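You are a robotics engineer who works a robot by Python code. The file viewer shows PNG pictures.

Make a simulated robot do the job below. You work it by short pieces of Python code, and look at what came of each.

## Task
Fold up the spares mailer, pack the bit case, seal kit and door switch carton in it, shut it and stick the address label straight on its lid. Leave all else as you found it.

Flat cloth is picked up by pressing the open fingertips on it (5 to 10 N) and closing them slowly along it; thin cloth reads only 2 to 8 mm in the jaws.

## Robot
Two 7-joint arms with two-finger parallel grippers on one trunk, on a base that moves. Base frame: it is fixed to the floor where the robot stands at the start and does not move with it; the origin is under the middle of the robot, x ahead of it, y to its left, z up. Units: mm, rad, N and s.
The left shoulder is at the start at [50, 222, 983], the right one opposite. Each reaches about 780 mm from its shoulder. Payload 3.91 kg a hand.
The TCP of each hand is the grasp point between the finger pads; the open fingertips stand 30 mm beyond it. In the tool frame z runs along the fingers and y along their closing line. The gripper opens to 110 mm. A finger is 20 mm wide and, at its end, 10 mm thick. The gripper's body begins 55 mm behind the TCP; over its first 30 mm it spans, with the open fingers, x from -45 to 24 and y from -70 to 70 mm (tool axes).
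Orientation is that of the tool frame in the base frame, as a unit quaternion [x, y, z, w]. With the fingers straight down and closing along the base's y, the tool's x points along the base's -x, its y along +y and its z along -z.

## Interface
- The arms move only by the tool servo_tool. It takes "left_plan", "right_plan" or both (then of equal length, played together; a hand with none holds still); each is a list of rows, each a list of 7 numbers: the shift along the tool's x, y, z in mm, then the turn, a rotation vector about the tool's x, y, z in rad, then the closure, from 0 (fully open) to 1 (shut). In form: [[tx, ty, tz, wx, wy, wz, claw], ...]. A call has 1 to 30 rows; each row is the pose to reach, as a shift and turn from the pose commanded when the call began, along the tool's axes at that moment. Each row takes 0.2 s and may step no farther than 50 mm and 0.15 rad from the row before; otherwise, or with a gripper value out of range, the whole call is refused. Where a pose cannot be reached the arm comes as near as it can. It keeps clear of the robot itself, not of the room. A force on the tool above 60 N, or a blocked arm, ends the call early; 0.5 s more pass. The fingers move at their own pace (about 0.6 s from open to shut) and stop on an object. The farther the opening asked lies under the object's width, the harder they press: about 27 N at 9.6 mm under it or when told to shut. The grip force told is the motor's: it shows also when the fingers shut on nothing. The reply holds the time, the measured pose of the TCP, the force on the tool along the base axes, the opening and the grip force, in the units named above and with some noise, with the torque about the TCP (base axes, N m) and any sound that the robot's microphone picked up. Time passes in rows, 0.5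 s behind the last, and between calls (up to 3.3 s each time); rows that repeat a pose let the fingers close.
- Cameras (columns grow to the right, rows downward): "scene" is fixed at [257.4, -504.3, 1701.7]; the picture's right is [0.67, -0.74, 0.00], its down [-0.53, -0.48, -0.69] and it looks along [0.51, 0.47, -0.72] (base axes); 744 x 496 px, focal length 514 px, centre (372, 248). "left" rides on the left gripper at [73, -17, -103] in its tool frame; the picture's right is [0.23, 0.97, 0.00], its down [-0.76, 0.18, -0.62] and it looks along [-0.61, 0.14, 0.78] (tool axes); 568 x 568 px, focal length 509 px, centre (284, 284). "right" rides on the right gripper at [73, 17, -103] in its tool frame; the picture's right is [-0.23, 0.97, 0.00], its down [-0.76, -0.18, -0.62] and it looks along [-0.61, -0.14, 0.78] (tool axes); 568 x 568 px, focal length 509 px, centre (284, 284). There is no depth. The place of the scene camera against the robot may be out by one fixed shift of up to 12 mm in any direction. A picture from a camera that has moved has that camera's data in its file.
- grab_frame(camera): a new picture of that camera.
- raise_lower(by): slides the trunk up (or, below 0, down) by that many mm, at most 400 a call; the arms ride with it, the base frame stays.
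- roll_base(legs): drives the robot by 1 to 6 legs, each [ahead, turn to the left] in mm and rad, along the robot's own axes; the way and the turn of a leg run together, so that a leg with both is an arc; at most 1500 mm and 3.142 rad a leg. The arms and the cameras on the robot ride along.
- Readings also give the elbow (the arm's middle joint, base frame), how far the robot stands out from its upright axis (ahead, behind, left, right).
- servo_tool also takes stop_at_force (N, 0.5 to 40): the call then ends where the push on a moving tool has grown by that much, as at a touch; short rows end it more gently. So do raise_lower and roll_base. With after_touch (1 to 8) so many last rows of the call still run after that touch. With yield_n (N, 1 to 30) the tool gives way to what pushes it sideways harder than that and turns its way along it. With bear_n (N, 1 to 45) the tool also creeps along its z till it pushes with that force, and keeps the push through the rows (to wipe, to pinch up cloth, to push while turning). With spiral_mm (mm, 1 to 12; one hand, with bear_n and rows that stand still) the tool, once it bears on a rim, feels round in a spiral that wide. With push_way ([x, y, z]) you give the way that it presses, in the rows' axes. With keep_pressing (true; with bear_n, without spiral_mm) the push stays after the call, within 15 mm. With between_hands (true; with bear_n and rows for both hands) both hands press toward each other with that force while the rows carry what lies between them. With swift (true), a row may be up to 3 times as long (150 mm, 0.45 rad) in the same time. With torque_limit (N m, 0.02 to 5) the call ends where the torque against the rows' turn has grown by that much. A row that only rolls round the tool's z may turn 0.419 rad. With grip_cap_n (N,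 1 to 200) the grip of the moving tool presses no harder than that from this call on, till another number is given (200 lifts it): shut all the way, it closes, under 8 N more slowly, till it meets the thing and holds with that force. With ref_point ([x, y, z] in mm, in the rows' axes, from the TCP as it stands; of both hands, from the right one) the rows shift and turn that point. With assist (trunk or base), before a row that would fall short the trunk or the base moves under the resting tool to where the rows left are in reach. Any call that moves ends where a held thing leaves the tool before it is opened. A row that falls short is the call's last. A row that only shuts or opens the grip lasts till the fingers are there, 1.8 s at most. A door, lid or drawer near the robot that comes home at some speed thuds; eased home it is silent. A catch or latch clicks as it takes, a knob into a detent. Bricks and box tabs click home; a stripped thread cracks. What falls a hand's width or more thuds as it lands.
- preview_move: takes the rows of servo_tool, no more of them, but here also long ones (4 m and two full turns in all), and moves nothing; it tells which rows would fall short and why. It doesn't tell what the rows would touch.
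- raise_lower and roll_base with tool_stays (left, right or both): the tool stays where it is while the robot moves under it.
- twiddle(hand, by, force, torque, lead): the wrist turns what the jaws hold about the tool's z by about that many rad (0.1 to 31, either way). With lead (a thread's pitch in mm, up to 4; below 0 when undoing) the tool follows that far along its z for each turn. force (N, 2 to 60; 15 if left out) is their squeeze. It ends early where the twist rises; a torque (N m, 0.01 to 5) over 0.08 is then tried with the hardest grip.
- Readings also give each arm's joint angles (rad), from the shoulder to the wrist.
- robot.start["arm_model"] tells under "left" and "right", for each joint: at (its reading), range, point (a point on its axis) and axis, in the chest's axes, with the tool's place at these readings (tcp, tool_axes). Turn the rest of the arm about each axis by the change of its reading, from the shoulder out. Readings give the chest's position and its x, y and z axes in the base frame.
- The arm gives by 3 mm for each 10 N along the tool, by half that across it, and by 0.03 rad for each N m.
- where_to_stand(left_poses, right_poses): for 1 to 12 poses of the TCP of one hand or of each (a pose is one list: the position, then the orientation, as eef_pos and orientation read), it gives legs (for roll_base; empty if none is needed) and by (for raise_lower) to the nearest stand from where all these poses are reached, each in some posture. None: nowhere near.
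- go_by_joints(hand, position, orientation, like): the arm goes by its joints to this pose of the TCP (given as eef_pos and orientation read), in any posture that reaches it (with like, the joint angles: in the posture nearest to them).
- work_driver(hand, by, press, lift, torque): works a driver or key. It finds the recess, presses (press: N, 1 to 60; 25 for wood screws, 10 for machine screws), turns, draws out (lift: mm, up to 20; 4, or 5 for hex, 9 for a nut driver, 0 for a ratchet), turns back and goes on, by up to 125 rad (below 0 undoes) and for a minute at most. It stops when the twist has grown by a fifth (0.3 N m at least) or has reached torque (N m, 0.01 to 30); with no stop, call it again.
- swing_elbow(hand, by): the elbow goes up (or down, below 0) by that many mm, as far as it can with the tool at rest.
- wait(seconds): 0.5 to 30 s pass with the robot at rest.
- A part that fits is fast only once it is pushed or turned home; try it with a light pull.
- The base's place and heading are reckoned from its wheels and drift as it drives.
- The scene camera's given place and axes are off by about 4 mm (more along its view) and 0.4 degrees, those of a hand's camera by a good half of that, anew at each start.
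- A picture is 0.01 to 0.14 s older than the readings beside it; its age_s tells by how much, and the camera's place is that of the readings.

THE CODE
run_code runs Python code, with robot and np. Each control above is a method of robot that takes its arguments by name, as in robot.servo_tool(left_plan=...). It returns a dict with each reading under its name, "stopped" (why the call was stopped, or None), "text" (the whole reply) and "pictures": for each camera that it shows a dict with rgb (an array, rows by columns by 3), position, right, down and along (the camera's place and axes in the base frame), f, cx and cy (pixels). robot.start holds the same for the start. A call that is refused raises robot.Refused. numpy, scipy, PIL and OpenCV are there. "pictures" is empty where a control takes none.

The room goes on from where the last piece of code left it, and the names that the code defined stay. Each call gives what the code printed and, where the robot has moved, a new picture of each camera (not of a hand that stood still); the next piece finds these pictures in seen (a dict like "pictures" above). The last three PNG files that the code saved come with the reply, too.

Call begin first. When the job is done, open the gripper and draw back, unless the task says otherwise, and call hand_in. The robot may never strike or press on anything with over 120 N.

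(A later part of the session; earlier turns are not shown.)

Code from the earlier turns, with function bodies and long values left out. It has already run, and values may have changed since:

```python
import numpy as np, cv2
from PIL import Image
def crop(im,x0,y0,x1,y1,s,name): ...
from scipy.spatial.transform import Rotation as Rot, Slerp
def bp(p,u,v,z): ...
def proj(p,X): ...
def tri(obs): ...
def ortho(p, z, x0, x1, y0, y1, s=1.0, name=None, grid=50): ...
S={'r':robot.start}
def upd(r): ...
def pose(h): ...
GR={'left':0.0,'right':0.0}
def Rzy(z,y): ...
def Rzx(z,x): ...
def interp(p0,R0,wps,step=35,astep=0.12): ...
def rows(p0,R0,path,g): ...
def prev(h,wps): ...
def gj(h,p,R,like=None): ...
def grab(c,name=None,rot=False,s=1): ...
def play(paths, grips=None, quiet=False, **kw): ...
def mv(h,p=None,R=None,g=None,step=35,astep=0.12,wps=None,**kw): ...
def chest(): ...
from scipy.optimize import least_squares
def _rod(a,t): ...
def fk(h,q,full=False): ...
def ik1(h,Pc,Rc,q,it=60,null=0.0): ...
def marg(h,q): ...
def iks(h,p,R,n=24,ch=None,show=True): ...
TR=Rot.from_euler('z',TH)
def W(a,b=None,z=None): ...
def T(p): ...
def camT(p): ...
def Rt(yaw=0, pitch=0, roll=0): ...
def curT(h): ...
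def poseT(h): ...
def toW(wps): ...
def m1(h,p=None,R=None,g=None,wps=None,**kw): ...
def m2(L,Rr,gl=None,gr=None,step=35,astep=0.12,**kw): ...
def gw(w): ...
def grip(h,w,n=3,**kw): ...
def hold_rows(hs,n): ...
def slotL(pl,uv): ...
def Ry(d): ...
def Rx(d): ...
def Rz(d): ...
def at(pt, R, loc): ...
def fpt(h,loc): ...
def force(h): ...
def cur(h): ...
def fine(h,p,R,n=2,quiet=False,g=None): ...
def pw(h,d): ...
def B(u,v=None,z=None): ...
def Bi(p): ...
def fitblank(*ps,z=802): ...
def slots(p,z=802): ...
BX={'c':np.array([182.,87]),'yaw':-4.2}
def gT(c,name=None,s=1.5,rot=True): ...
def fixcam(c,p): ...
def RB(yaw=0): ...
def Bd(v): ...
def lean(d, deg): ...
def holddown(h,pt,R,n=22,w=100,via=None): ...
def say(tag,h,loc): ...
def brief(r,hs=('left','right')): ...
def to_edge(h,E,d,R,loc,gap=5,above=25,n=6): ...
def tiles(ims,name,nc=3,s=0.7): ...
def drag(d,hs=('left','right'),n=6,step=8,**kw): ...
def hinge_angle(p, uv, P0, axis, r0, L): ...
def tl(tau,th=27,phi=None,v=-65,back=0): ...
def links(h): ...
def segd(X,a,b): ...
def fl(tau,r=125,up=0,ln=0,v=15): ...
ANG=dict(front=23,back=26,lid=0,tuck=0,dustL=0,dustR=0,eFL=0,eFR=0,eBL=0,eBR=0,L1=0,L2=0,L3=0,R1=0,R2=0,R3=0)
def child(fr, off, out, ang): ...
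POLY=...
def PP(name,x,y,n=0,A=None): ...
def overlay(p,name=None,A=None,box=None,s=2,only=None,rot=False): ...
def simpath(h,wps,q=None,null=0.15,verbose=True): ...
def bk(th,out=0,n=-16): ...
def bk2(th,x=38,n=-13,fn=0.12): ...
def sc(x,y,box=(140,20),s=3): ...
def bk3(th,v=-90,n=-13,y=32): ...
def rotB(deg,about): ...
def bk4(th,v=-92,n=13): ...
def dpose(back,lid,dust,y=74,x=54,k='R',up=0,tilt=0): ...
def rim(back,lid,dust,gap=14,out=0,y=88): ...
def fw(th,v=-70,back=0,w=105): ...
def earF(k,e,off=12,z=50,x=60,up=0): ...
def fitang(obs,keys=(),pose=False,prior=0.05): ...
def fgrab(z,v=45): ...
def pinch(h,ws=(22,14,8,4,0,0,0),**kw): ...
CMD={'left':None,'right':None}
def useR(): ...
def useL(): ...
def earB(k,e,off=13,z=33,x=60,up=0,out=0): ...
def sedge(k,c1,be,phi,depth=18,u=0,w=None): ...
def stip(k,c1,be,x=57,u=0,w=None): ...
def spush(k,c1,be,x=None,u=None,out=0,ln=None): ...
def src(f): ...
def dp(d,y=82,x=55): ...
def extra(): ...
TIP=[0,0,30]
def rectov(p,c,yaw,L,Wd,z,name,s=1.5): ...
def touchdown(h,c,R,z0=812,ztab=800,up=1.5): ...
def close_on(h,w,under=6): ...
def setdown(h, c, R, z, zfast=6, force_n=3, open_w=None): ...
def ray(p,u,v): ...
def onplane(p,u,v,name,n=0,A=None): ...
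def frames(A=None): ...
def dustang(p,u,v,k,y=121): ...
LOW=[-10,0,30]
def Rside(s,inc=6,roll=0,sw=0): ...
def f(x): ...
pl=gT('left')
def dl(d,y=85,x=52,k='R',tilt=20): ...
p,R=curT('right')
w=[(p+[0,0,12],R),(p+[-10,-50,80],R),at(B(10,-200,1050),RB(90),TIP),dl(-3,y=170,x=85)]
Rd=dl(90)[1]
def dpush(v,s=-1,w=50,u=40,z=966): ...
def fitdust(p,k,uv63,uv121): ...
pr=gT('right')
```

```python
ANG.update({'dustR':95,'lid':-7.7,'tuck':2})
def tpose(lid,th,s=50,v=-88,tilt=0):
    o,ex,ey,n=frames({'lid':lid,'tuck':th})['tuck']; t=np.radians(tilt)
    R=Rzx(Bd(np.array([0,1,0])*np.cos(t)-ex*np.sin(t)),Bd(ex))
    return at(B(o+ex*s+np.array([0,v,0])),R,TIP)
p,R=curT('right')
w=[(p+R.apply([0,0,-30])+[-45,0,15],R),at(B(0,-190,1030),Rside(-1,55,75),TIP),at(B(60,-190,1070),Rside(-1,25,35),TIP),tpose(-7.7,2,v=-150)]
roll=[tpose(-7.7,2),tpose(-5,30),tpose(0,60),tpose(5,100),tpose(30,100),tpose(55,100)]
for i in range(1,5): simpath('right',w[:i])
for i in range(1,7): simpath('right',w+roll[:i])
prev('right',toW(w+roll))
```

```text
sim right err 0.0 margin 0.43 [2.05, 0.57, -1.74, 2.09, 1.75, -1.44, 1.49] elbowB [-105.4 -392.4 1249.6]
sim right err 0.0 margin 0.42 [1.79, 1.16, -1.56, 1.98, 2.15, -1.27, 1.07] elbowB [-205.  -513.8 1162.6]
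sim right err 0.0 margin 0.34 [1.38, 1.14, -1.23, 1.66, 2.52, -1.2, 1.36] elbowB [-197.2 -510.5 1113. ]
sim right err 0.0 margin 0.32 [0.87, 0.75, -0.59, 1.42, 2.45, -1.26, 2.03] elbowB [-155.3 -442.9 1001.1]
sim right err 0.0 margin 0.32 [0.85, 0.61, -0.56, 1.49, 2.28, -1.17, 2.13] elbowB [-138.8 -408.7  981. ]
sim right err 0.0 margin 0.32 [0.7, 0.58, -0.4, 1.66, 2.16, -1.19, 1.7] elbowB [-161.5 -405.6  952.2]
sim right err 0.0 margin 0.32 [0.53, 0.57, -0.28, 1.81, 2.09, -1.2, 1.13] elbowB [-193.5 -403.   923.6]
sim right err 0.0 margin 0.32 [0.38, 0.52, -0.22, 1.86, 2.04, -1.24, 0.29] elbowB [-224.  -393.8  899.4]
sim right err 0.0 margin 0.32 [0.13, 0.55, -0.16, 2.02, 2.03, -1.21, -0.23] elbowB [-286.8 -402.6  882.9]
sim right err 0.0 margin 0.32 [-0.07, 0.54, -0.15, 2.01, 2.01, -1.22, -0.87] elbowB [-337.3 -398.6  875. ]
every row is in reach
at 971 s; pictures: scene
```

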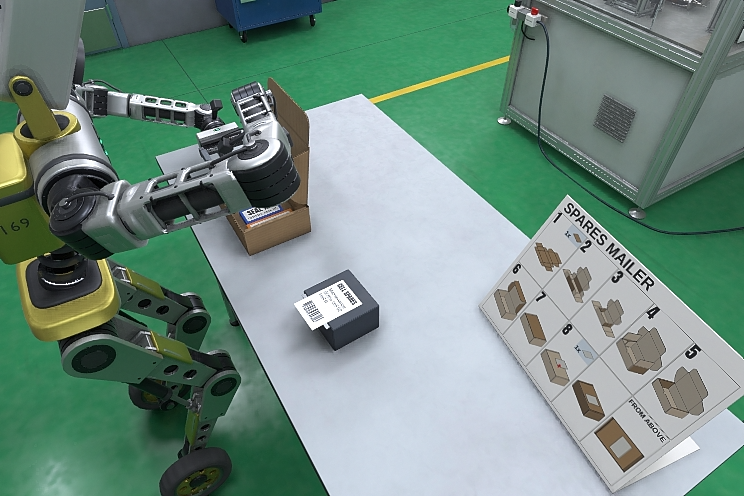

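```python
m1('right',wps=w,g=gw(40),step=22); print(links('right'))
pr=gT('right'); overlay(pr,'a.png',s=1.5,only=['dustR','lid','tuck','back','R1'])
print(force('left'))
```

```text
right p [ 281.2 -100.5 1081.7] tipB [ 111.5 -150.1 1081.8] z [-0.01, 1.0, 0.0] y [0.99, 0.01, -0.12] F [0.6 0.2 0.1] w 40.1 g 0.1 q [1.1, 0.9, -1.1, 1.4, 2.8, -1.1, 1.8]
['stops so far: 1, the hardest at 78 N']
[array([-339.9, -249.3, 1133. ]), array([-156.5, -472.4, 1058.3]), array([ 112. , -369.1, 1081.3]), array([ 111.6, -179.1, 1082. ])]
[-0.1  0.5 16.4]
at 977 s; pictures: scene, right, a.png
```

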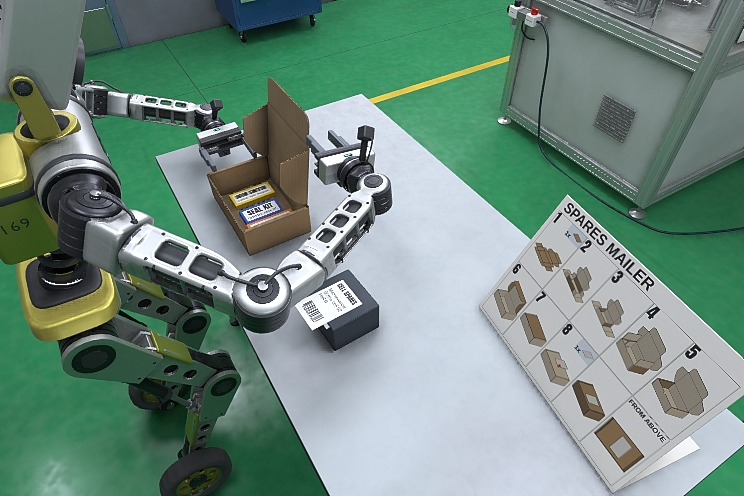

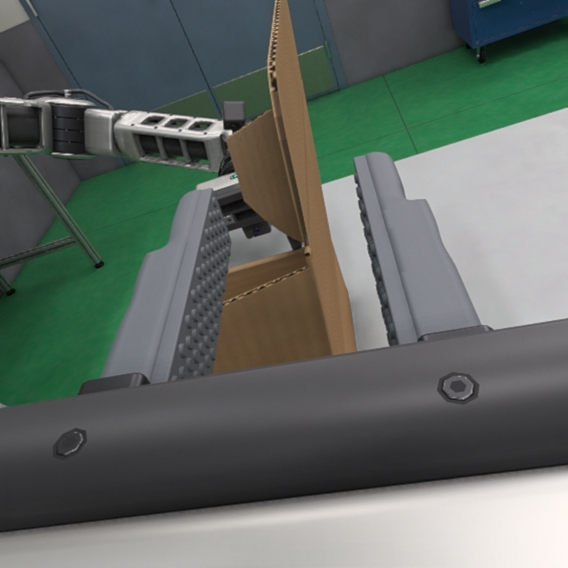

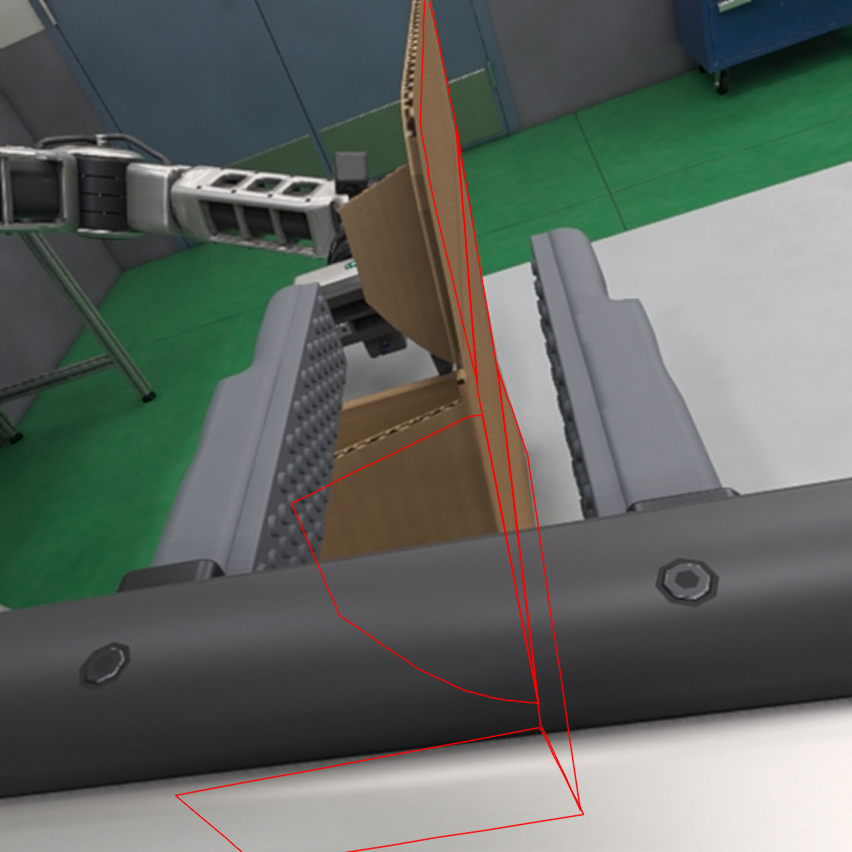

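```python
pa=pr
crop(pa['rgb'],240,40,360,300,4,'a.png')
p,R=curT('right'); m1('right',p+Bd([-70,-20,0])+[0,0,-20],Rot.from_euler('z',-18,degrees=True)*R,step=15,quiet=True)
pb=gT('right'); overlay(pb,'b.png',s=1.6,only=['dustR','lid','tuck','back','R1'])
Image.fromarray(cv2.resize(pb['rgb'],None,fx=1.6,fy=1.6,interpolation=cv2.INTER_CUBIC)).save('c.png')
```

```text
at 979 s; pictures: scene, right, a.png, b.png, c.png
```

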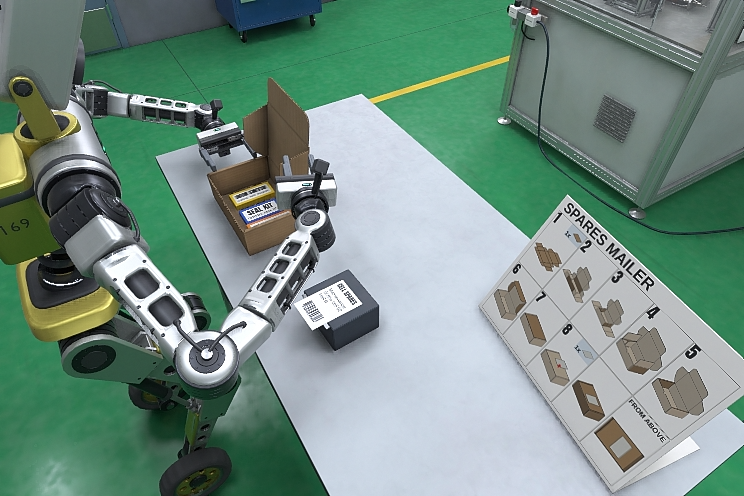

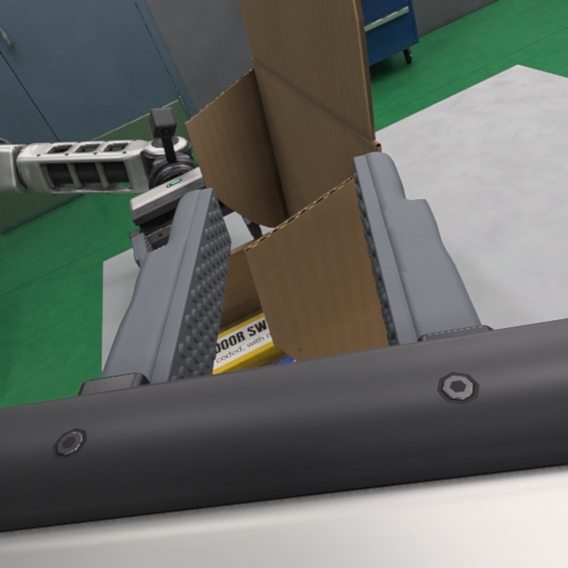

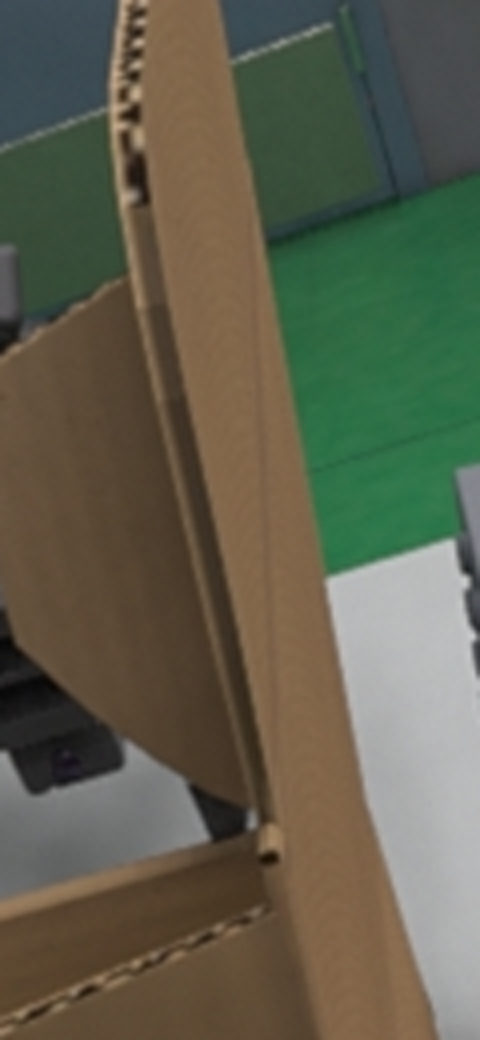

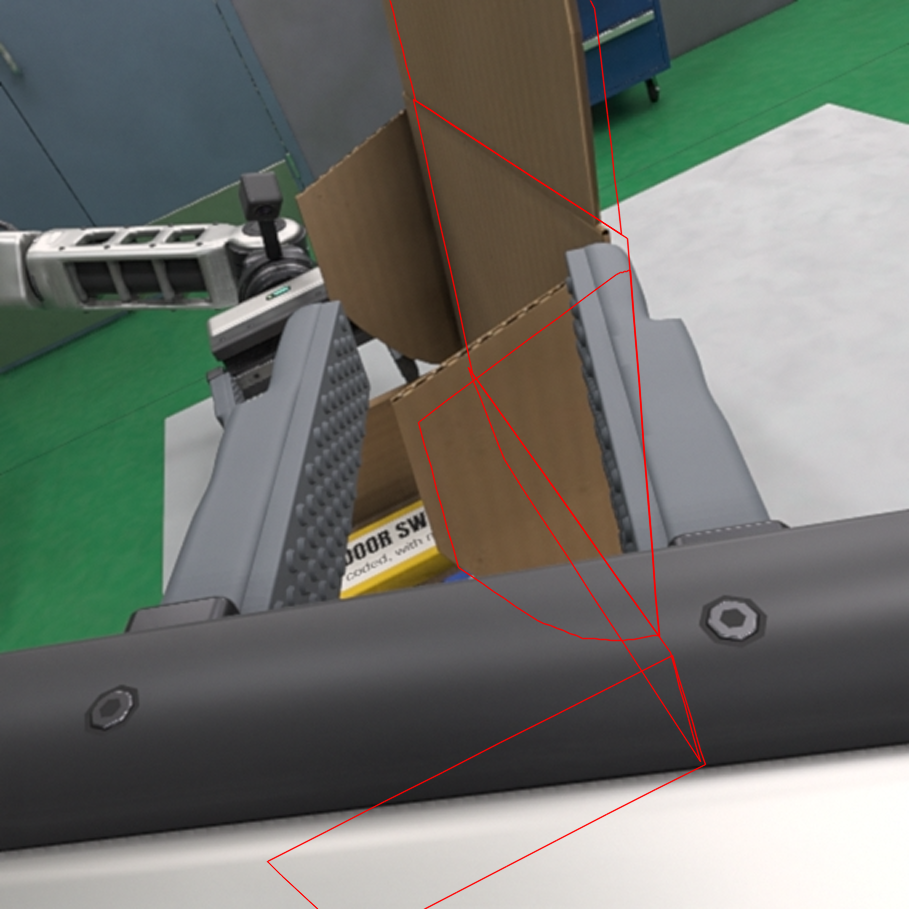

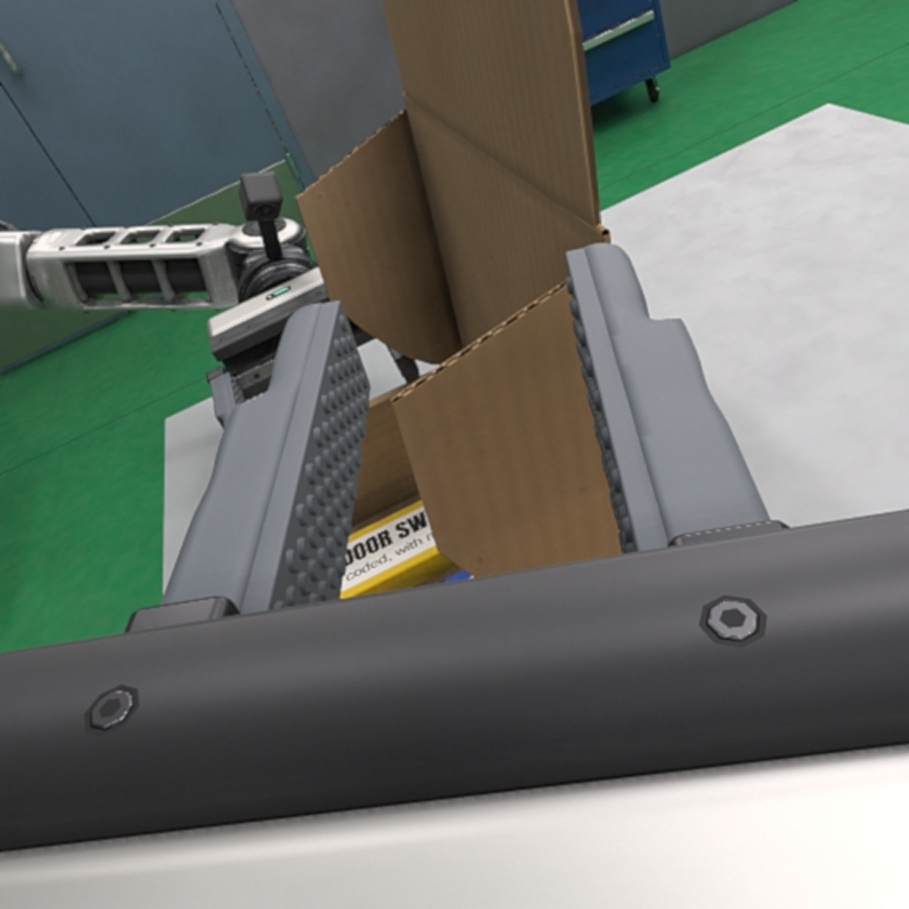

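```python
def tri2(obs):
    A=np.zeros((3,3));b=np.zeros(3)
    for p,u,v in obs:
        c,d=ray(p,u,v); M=np.eye(3)-np.outer(d,d); A+=M; b+=M@c
    X=np.linalg.solve(A,b); return X,[np.round(proj(p,X)-[u,v],1) for p,u,v in obs]
X,res=tri2([(pa,307.3,252.5),(pb,378.5,145.5)]); print(Bi(X),res, Bi(PP('tuck',0,-114.5)))
X2,res=tri2([(pa,227,139),(pb,186,124)]); print('left dust corner',Bi(X2),res,Bi(PP('dustL',66,121)))
X3,res=tri2([(pa,243,199),(pb,204,179)]); print('left dust corner2',Bi(X3),res,Bi(PP('dustL',66,63)))
```

```text
[ 101.9 -110.5 1035.6] [array([-0., -0.]), array([0. , 0.1])] [ 105.7 -114.5 1033.7]
left dust corner [  33.5  111.6 1014.5] [array([-0.2, -0.4]), array([0.3, 0.4])] [  35.2  107.6 1007. ]
left dust corner2 [ 27.8  97.4 969.4] [array([-2.3, -3.2]), array([2.8, 3. ])] [ 26.5 107.6 949.7]
at 979 s; pictures: none, as the robot has not moved
```

```python
ANG['lid']=-6.3
ADJ={'r':1.3}
def tpose(lid,th,s=50,v=-86,tilt=0):
    F=frames({'lid':lid,'tuck':th}); o,ex,ey,n=F['tuck']; el=F['lid'][1]
    R=Rzx(Bd([0,1,0]),Bd(ex))
    return at(B(o+el*ADJ['r']+ex*s+np.array([0,v,0])),R,TIP)
m1('right',wps=[tpose(-6.3,1,v=-150),tpose(-6.3,1)],step=15,quiet=True); fine('right',*tpose(-6.3,1),quiet=True)
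pinch('right',ws=(28,18,10,5,0,0,0),quiet=True); say('p','right',TIP)
def tstep(lid,th,prev_):
    mid=((lid+prev_[0])/2,(th+prev_[1])/2)
    p_,R_=tpose(*mid); m1('right',wps=[tpose(*mid),tpose(lid,th)],step=8,astep=0.1,quiet=True)
    el=Bd(frames({'lid':lid})['lid'][1]); F=force('right'); fr=F@el
    tq=TR.inv().apply(S['r']['right_wrist_torque'])
    print(lid,th,'F',F,'rad %.1f'%fr,'tq',np.round(tq,2),'w',S['r']['right_width'],'L',force('left'),'elb',np.round(T(S['r']['right_elbow'])),extra())
    ADJ['r']+=np.clip(fr/4,-2,2)
    return np.linalg.norm(F)<14 and not S['r']['stopped']
pv=(-6.3,1)
for a in ((-6,12),(-6,28),(-5,45),(-4,62),(-3,78)):
    ok=tstep(*a,pv); pv=a
    if not ok: break
pr=gT('right'); overlay(pr,'a.png',{'lid':pv[0],'tuck':pv[1]},s=1.3,only=['dustR','lid','tuck','back','R1'])
```

```text
p B [ 109.6  -87.1 1084.1] F [-0.6 -0.8  0.3] w 1.8 g 26.6 
-6 12 F [-0.9 -0.5 -0.9] rad -1.0 tq [ 0.1  0.3 -0.1] w 1.9 L [ 0.   0.5 17.3] elb [  24. -352.  994.] []
-6 28 F [-2.2  0.8  0. ] rad -0.3 tq [0.2 0.3 0. ] w 2.2 L [ 0.1 -0.4 16.4] elb [  13. -357.  983.] []
-5 45 F [-2.  -1.6  1.8] rad 1.6 tq [ 0.1  0.3 -0.1] w 1.9 L [-0.1  0.3 16.9] elb [  -2. -356.  970.] []
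-4 62 F [-2.3 -1.4  0.4] rad 0.2 tq [0.1 0.3 0.1] w 1.9 L [ 0.1  0.6 16.4] elb [ -11. -353.  954.] []
-3 78 F [-1.1 -0.4 -0.2] rad -0.3 tq [0.1 0.2 0. ] w 1.9 L [ 0.5 -0.  19.3] elb [ -20. -348.  942.] []
at 991 s; pictures: scene, right, a.png
```

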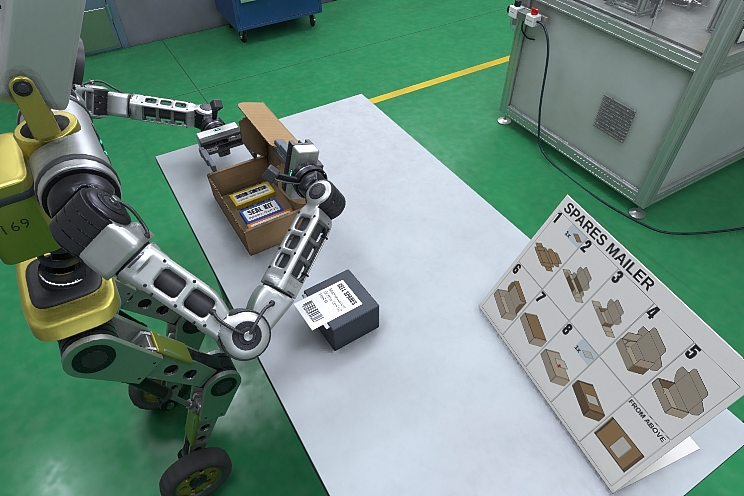

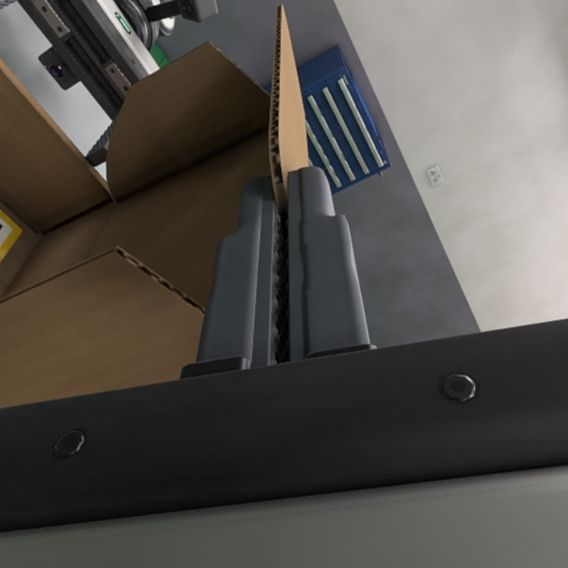

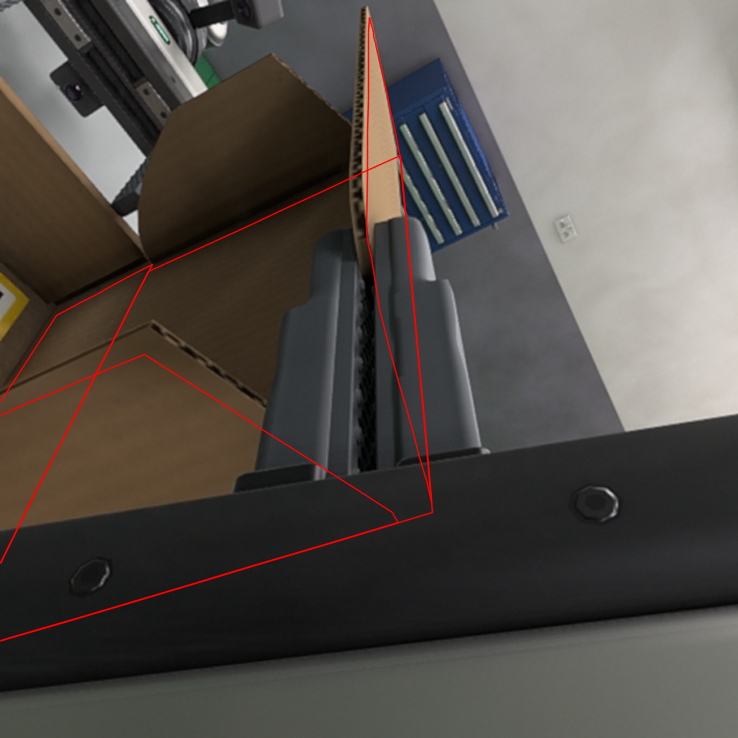

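```python
for a in ((-2,90),(3,98),(12,98),(22,98),(32,98)):
    ok=tstep(*a,pv); pv=a
    if not ok: break
pr=gT('right'); overlay(pr,'a.png',{'lid':pv[0],'tuck':pv[1]},s=1.3,only=['dustR','lid','tuck','back','R1','front'])
useL(); pl=gT('left'); overlay(pl,'b.png',{'lid':pv[0],'tuck':pv[1]},s=1.3,only=['dustL','lid','tuck','front']); useR()
```

```text
-2 90 F [-0.8  0.8  0. ] rad -0.0 tq [0.1 0.3 0. ] w 1.9 L [ 0.6  0.4 19.9] elb [ -32. -345.  929.] []
3 98 F [-0.1  0.9 -0.2] rad -0.2 tq [ 0.1  0.3 -0. ] w 1.9 L [-0.4  0.6 18.6] elb [ -46. -340.  918.] []
12 98 F [-0.2  0.9  0.3] rad 0.3 tq [0.  0.3 0. ] w 1.9 L [-0.3  1.3 18.3] elb [ -69. -340.  906.] []
22 98 F [ 0.3 -0.7  0.7] rad 0.5 tq [ 0.1  0.3 -0. ] w 1.9 L [-0.   1.  17.7] elb [ -94. -340.  896.] []
32 98 F [ 1.   1.3 -0.3] rad -0.7 tq [ 0.2  0.2 -0.1] w 1.9 L [-0.6  0.2 18.3] elb [-120. -340.  891.] []
at 997 s; pictures: scene, right, a.png, b.png
```

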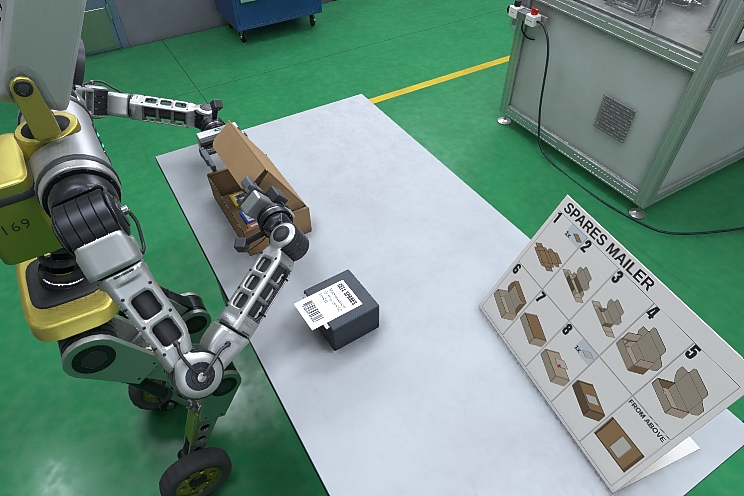

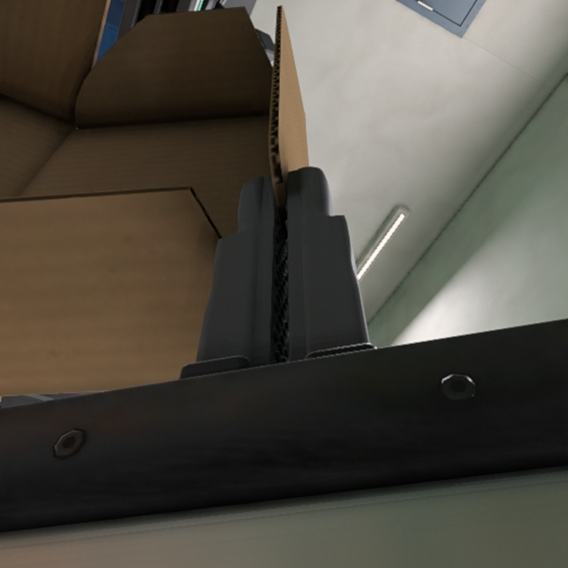

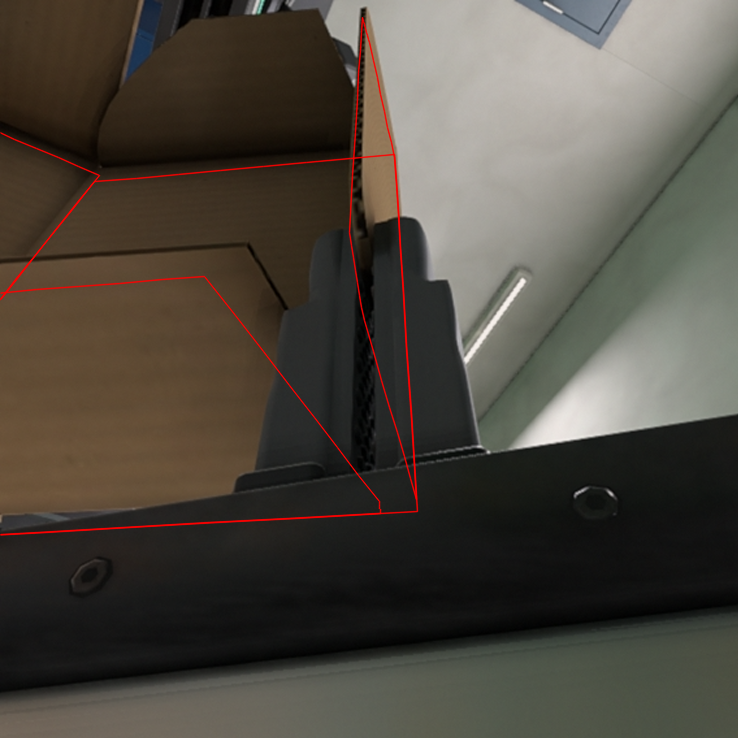

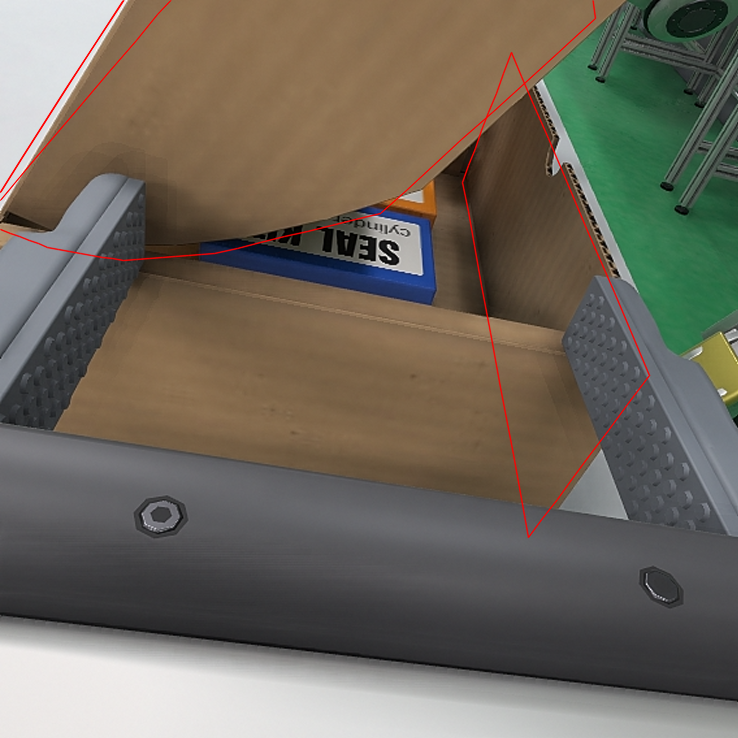

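```python
for a in ((42,98),(53,98)):
    ok=tstep(*a,pv); pv=a
    if not ok: break
useL(); pl=gT('left'); overlay(pl,'b.png',{'lid':pv[0],'tuck':pv[1]},s=1.3,only=['dustL','lid','tuck','front']); useR()
ps=gT('scene'); crop(ps['rgb'],170,110,400,340,4,'c.png')
if ok:
  for a in ((44,88),(35,78),(27,68)):
    ok=tstep(*a,pv); pv=a
    if not ok: break
grip('right',26,n=4)
pr=gT('right'); overlay(pr,'a.png',{'lid':pv[0],'tuck':pv[1]},s=1.3,only=['dustR','lid','tuck','back','R1','front'])
```

```text
42 98 F [-0.1 -0.8  2. ] rad 1.6 tq [ 0.2  0.1 -0. ] w 2.2 L [-0.3  0.9 16.8] elb [-147. -333.  881.] []
53 98 F [-0.3  2.1  0.6] rad 0.6 tq [ 0.3  0.1 -0. ] w 2.2 L [ 0.1  0.2 16.7] elb [-167. -322.  878.] []
44 88 F [ 0.6 -0.2  0.2] rad -0.3 tq [ 0.1  0.1 -0. ] w 2.2 L [ 0.2  0.3 17.4] elb [-149. -338.  887.] []
35 78 F [ 0.3  0.3 -0.8] rad -0.8 tq [0.  0.1 0. ] w 2.2 L [ 0.7 -0.1 17. ] elb [-128. -357.  902.] []
27 68 F [ 0.5 -1.3  0.2] rad -0.0 tq [0.1 0.  0. ] w 2.2 L [-0.6  1.  17.4] elb [ -99. -368.  916.] []
right p [ 131.7  -36.4 1017.7] tipB [ -37.6  -85.6 1017.6] z [0.0, 1.0, -0.0] y [-0.07, 0.0, 1.0] F [ 0.5 -0.4 -0.6] w 25.9 g 0.1 q [0.2, 0.7, -0.3, 2.1, 2.1, -1.0, 0.4]
['stops so far: 1, the hardest at 78 N']
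at 1005 s; pictures: scene, right, b.png, c.png, a.png
```

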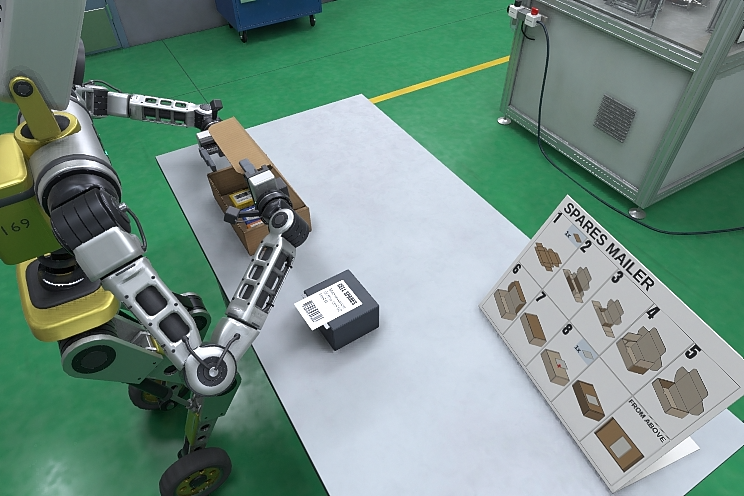

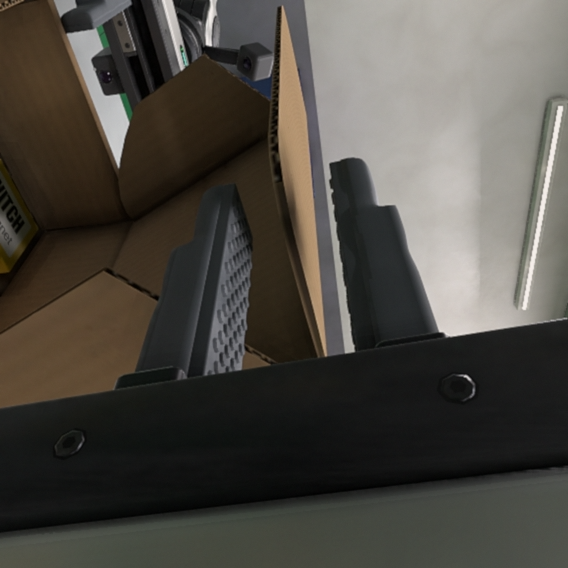

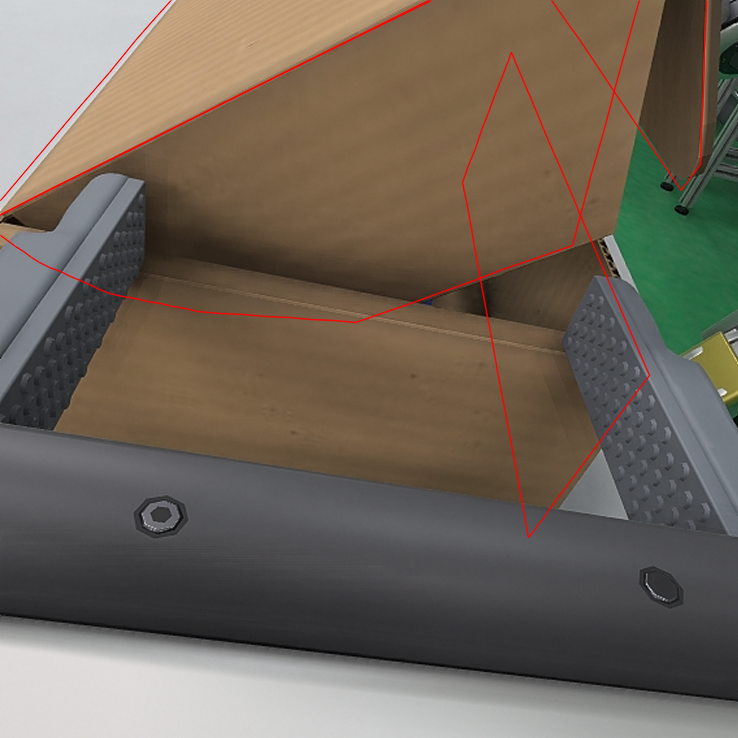

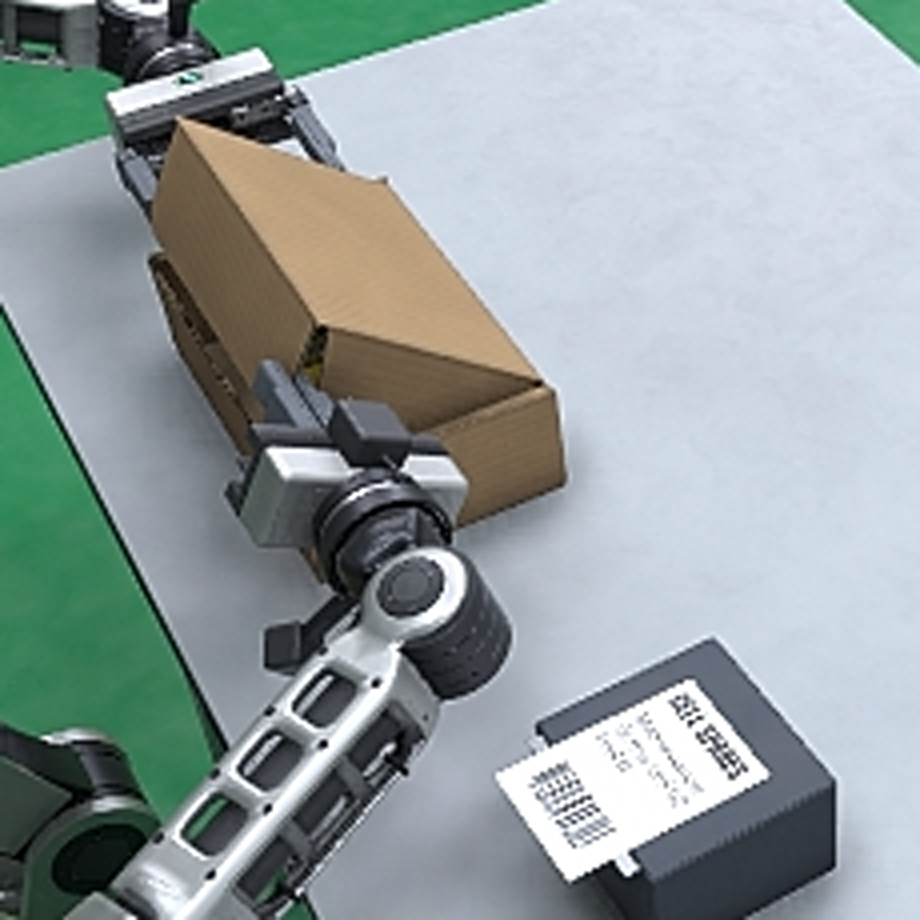

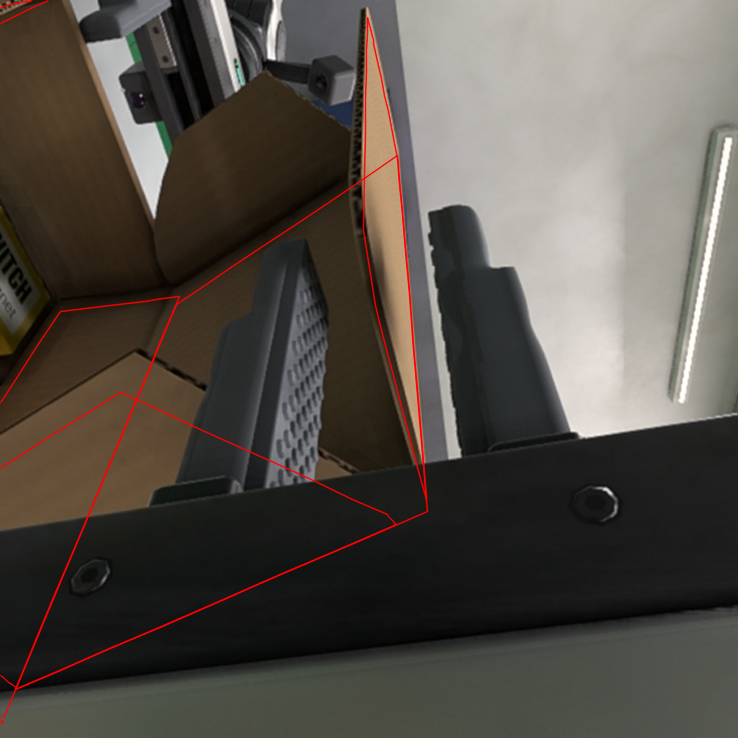

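```python
ANG.update({'lid':27,'tuck':68})
p,R=curT('right'); m1('right',p+Bd([0,-70,0]),R,step=12,quiet=True)
def chain(lid,th):
    F=frames({'lid':lid,'tuck':th}); o,et,_,nt=F['tuck']; el=F['lid'][1]; nl=F['lid'][3]
    return o+el*ADJ['r'],el,nl,et,nt   # n points to the inside
def two(Pf,Pb,v=0):
    Pf=np.array([Pf[0],v,Pf[-1]],float);Pb=np.array([Pb[0],v,Pb[-1]],float); d=Pb-Pf; w=np.linalg.norm(d); a=np.arctan2(d[2],d[0])
    R=Rzy(Bd([np.sin(a),0,-np.cos(a)]),Bd(-d/w))
    return at(B((Pf+Pb)/2),R,TIP),w,np.degrees(a)
def Pback(lid,d1): E,el,nl,et,nt=chain(lid,0); return E-el*d1-nl*1.5
def Pfront(lid,th,s=47): E,el,nl,et,nt=chain(lid,th); return E+et*s-nt*1.5
def Ptip(lid,th,L=68): E,el,nl,et,nt=chain(lid,th); return E+et*L
print(ADJ,chain(27,68))
Pb=Pback(27,30)+[6,0,0]; st0=two(Pb+[-100,0,0],Pb)[0]
p,R=curT('right')
w=[at(B(-30,-180,1040),Rside(-1,40,100),TIP),at(B(-25,-170,1060),lean(Bd([0,1,0]),15)*RB(50),TIP),(st0[0]+Bd([0,-40,60]),st0[1]),(st0[0]+[0,0,50],st0[1])]
for i in range(1,5): simpath('right',w[:i])
seq=[two(Pfront(l,t),Pback(l,d)) for l,t,d in ((51,68,30),(55,87,40),(60,106,50),(66,106,50),(72,106,50))]
for s_ in seq: print(Bi(s_[0][0]),s_[1],s_[2]); 
simpath('right',w+[st0]+[s_[0] for s_ in seq]); prev('right',toW(w+[st0]+[s_[0] for s_ in seq]))
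```

```text
{'r': np.float64(1.5860383856757003)} (array([  11.9,    0. , 1020.9]), array([-0.4,  0. ,  0.9]), array([-0.9,  0. , -0.4]), array([-1. ,  0. , -0.1]), array([ 0.1,  0. , -1. ]))
sim right err 0.0 margin 0.42 [0.77, 1.08, -0.41, 2.09, 2.04, -1.43, 0.72] elbowB [-222.7 -509.7 1039.3]
sim right err 0.0 margin 0.31 [1.69, 0.89, -1.21, 2.02, 1.94, -1.7, 0.36] elbowB [-137.8 -468.8 1162.5]
sim right err 0.0 margin 0.31 [2.03, 0.31, -1.62, 1.73, 2.02, -1.59, -0.15] elbowB [ -79.  -321.6 1259.1]
sim right err 0.0 margin 0.31 [2.06, 0.18, -1.68, 1.64, 2.05, -1.53, -0.14] elbowB [ -76.  -282.7 1268.2]
[-50.7   0.  990.6] 66.199579561863 2.2562339478282127
[-52.1  -0.  971.7] 65.35051638848249 11.728420298129903
[-50.1   0.  953.2] 60.81917419103395 19.742309645218434
[-57.3  -0.  939. ] 60.81917419103396 25.74230964521848
[-62.9  -0.  924.1] 60.819174191033945 31.742309645218466
sim right err 0.0 margin 0.31 [1.89, 0.01, -1.95, 2.16, 1.16, -1.41, 0.67] elbowB [ -54.2 -232.8 1217.2]
every row is in reach
at 1007 s; pictures: scene, right
```

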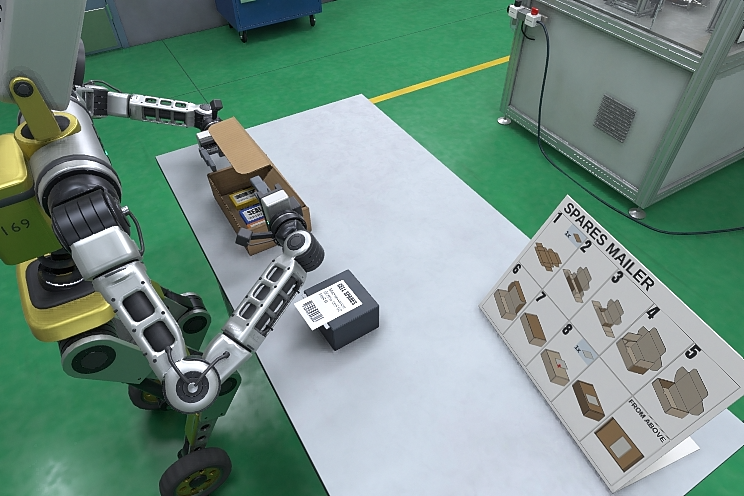

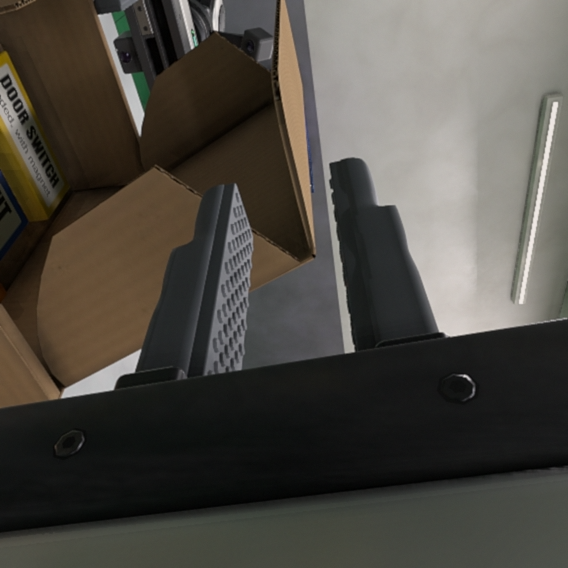

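```python
m1('right',wps=w[:2],g=gw(40),step=22,quiet=True); m1('right',wps=w[2:],g=gw(100),step=22); print(links('right'))
CMD['left']=None
play(hold_rows(('left',),6),bear_n=25,keep_pressing=True,push_way=pw('left',[0,0,-1]),quiet=True); print(force('left'))
pr=gT('right'); overlay(pr,'a.png',s=1.5,only=['dustR','lid','tuck','back','R1','front'])
```

```text
right p [ 150.    79.8 1074.9] tipB [ -19.     0.3 1044.9] z [0.0, -0.01, -1.0] y [-1.0, -0.0, -0.0] F [-0.3  0.1 -0.2] w 100.1 g 0.0 q [1.8, 0.2, -1.4, 1.6, 1.8, -1.8, -0.1]
['stops so far: 1, the hardest at 78 N']
[array([-338.8, -250.2, 1133.3]), array([ -52. , -278.9, 1210.4]), array([ -18. ,    2.3, 1266.4]), array([ -17.7,    0.8, 1076.4])]
[ 0.2  1.  24.8]
at 1013 s; pictures: scene, right, a.png
```

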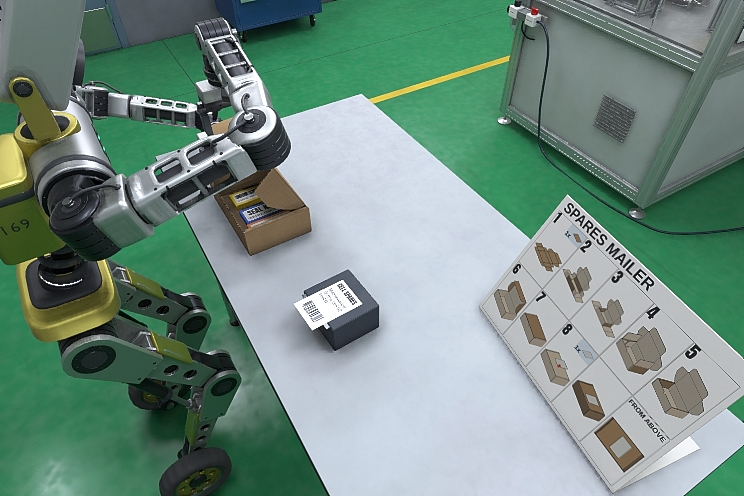

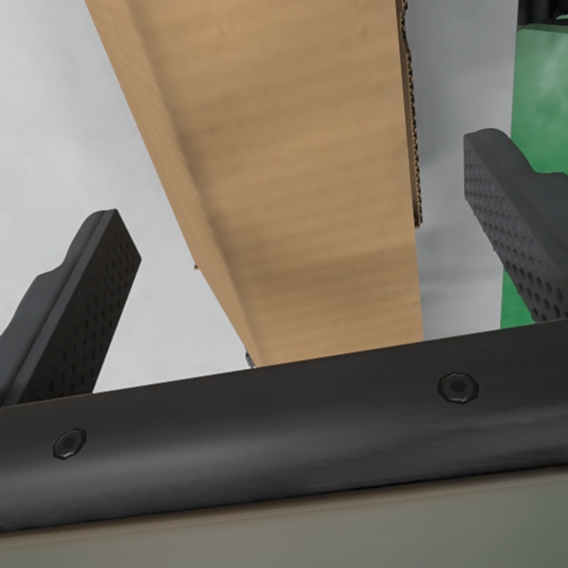

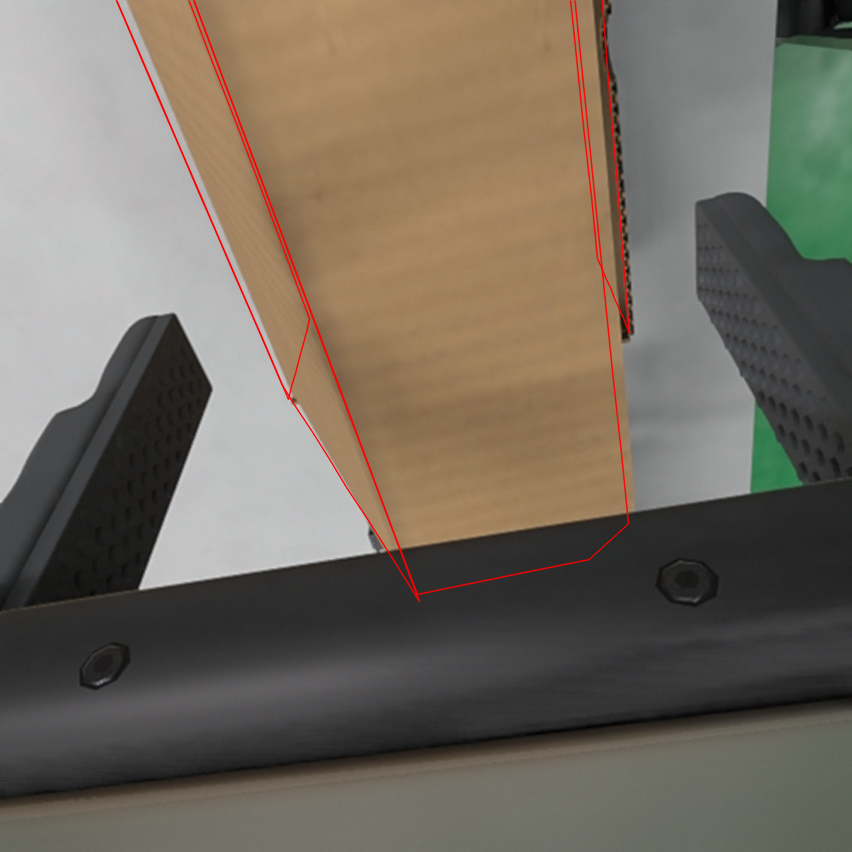

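```python
BX['c']=BX['c']+[-2,0]
POLY['tuck']=[(0,-111),(56,-111),(66,-106),(71.5,-96),(71.5,96),(66,106),(56,111),(0,111)]
def go2(items,step=5,astep=0.08,**kw):
    # items: list of (pose,w,alpha); grip interpolated along
    path=[];gs=[]; p0,R0=cur('right'); g0=GR['right']
    for (ps_,w_,a_) in items:
        seg=interp(p0,R0,toW([ps_]),step,astep); n=max(len(seg),int(np.ceil(abs(gw(w_)-g0)*110/8)))
        if n>len(seg): seg=interp(p0,R0,toW([ps_]),max(0.3,np.linalg.norm(toW([ps_])[0][0]-p0)/n+1e-6),astep)
        path+=seg; gs+=list(np.linspace(g0,gw(w_),len(seg)+1)[1:]); p0,R0=seg[-1]; g0=gw(w_)
    play({'right':path+[path[-1]]},{'right':gs+[gs[-1]]},quiet=True,**kw)
    r=S['r']; w=r['right_width']
    print('front',Bi(fpt('right',[0,w/2,30]))[[0,2]],'back',Bi(fpt('right',[0,-w/2,30]))[[0,2]],'F',force('right'),'w',w,'g',r['right_finger_force'],'L',force('left'),extra())
Pb=Pback(27,30)+[6,0,0]
go2([two(Pb+[-104,0,0],Pb)],step=12)
go2([two(Pback(l,30)+[-104,0,0],Pback(l,30)) for l in (30,37,44,51)],step=7)
go2([two(Pfront(51,68)+[0,0,2],Pback(51,30))])
for l,t,d in ((53,78,35),(55,88,40),(57,97,45),(59,104,50)):
    go2([two(Pfront(l,t),Pback(l,d))]); print('   aim',Pfront(l,t)[[0,2]],Pback(l,d)[[0,2]])
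A={'lid':l,'tuck':t}
pr=gT('right'); overlay(pr,'a.png',A,s=1.5,only=['dustR','lid','tuck','front'])
useL(); pl=gT('left'); overlay(pl,'b.png',A,s=1.5,only=['lid','tuck','front']); useR()
```

```text
front [-73.8 996.1] back [ 30.3 997.1] F [ 0.1 -0.3 -0.2] w 104.1 g 0.0 L [ 0.8  0.1 25.3] []
front [-120.6  962.1] back [-16.3 963.5] F [0.5 1.3 1.6] w 104.3 g 0.8 L [-0.7  2.2 24.6] []
front [-82.5 960.4] back [-16.2 961.4] F [ 0.2 -1.   0.8] w 66.3 g 0.4 L [ 0.8  0.8 24.3] []
front [-80.3 946.8] back [-14. 956.] F [-0.4 -0.2  0.9] w 66.9 g 0.9 L [ 0.6  1.9 24. ] []
   aim [-80.9 946.7] [-15.4 955.4]
front [-79.  934.3] back [-15.  948.3] F [-0.6  0.7  2.5] w 65.5 g 0.4 L [ 0.7  1.1 24.9] []
   aim [-77.4 935.2] [-14. 949.]
front [-74.3 926.6] back [-14.9 943.3] F [-1.9  0.6  2.1] w 61.7 g 1.3 L [-0.3  1.5 23.3] []
   aim [-73.2 925.5] [-12.3 942.8]
front [-70.2 917.2] back [-10.8 936.1] F [-1.9 -0.6  2.2] w 62.4 g 0.2 L [ 1.3  1.2 23.5] []
   aim [-69.5 917.8] [-10.3 936.8]
at 1023 s; pictures: scene, right, a.png, b.png
```

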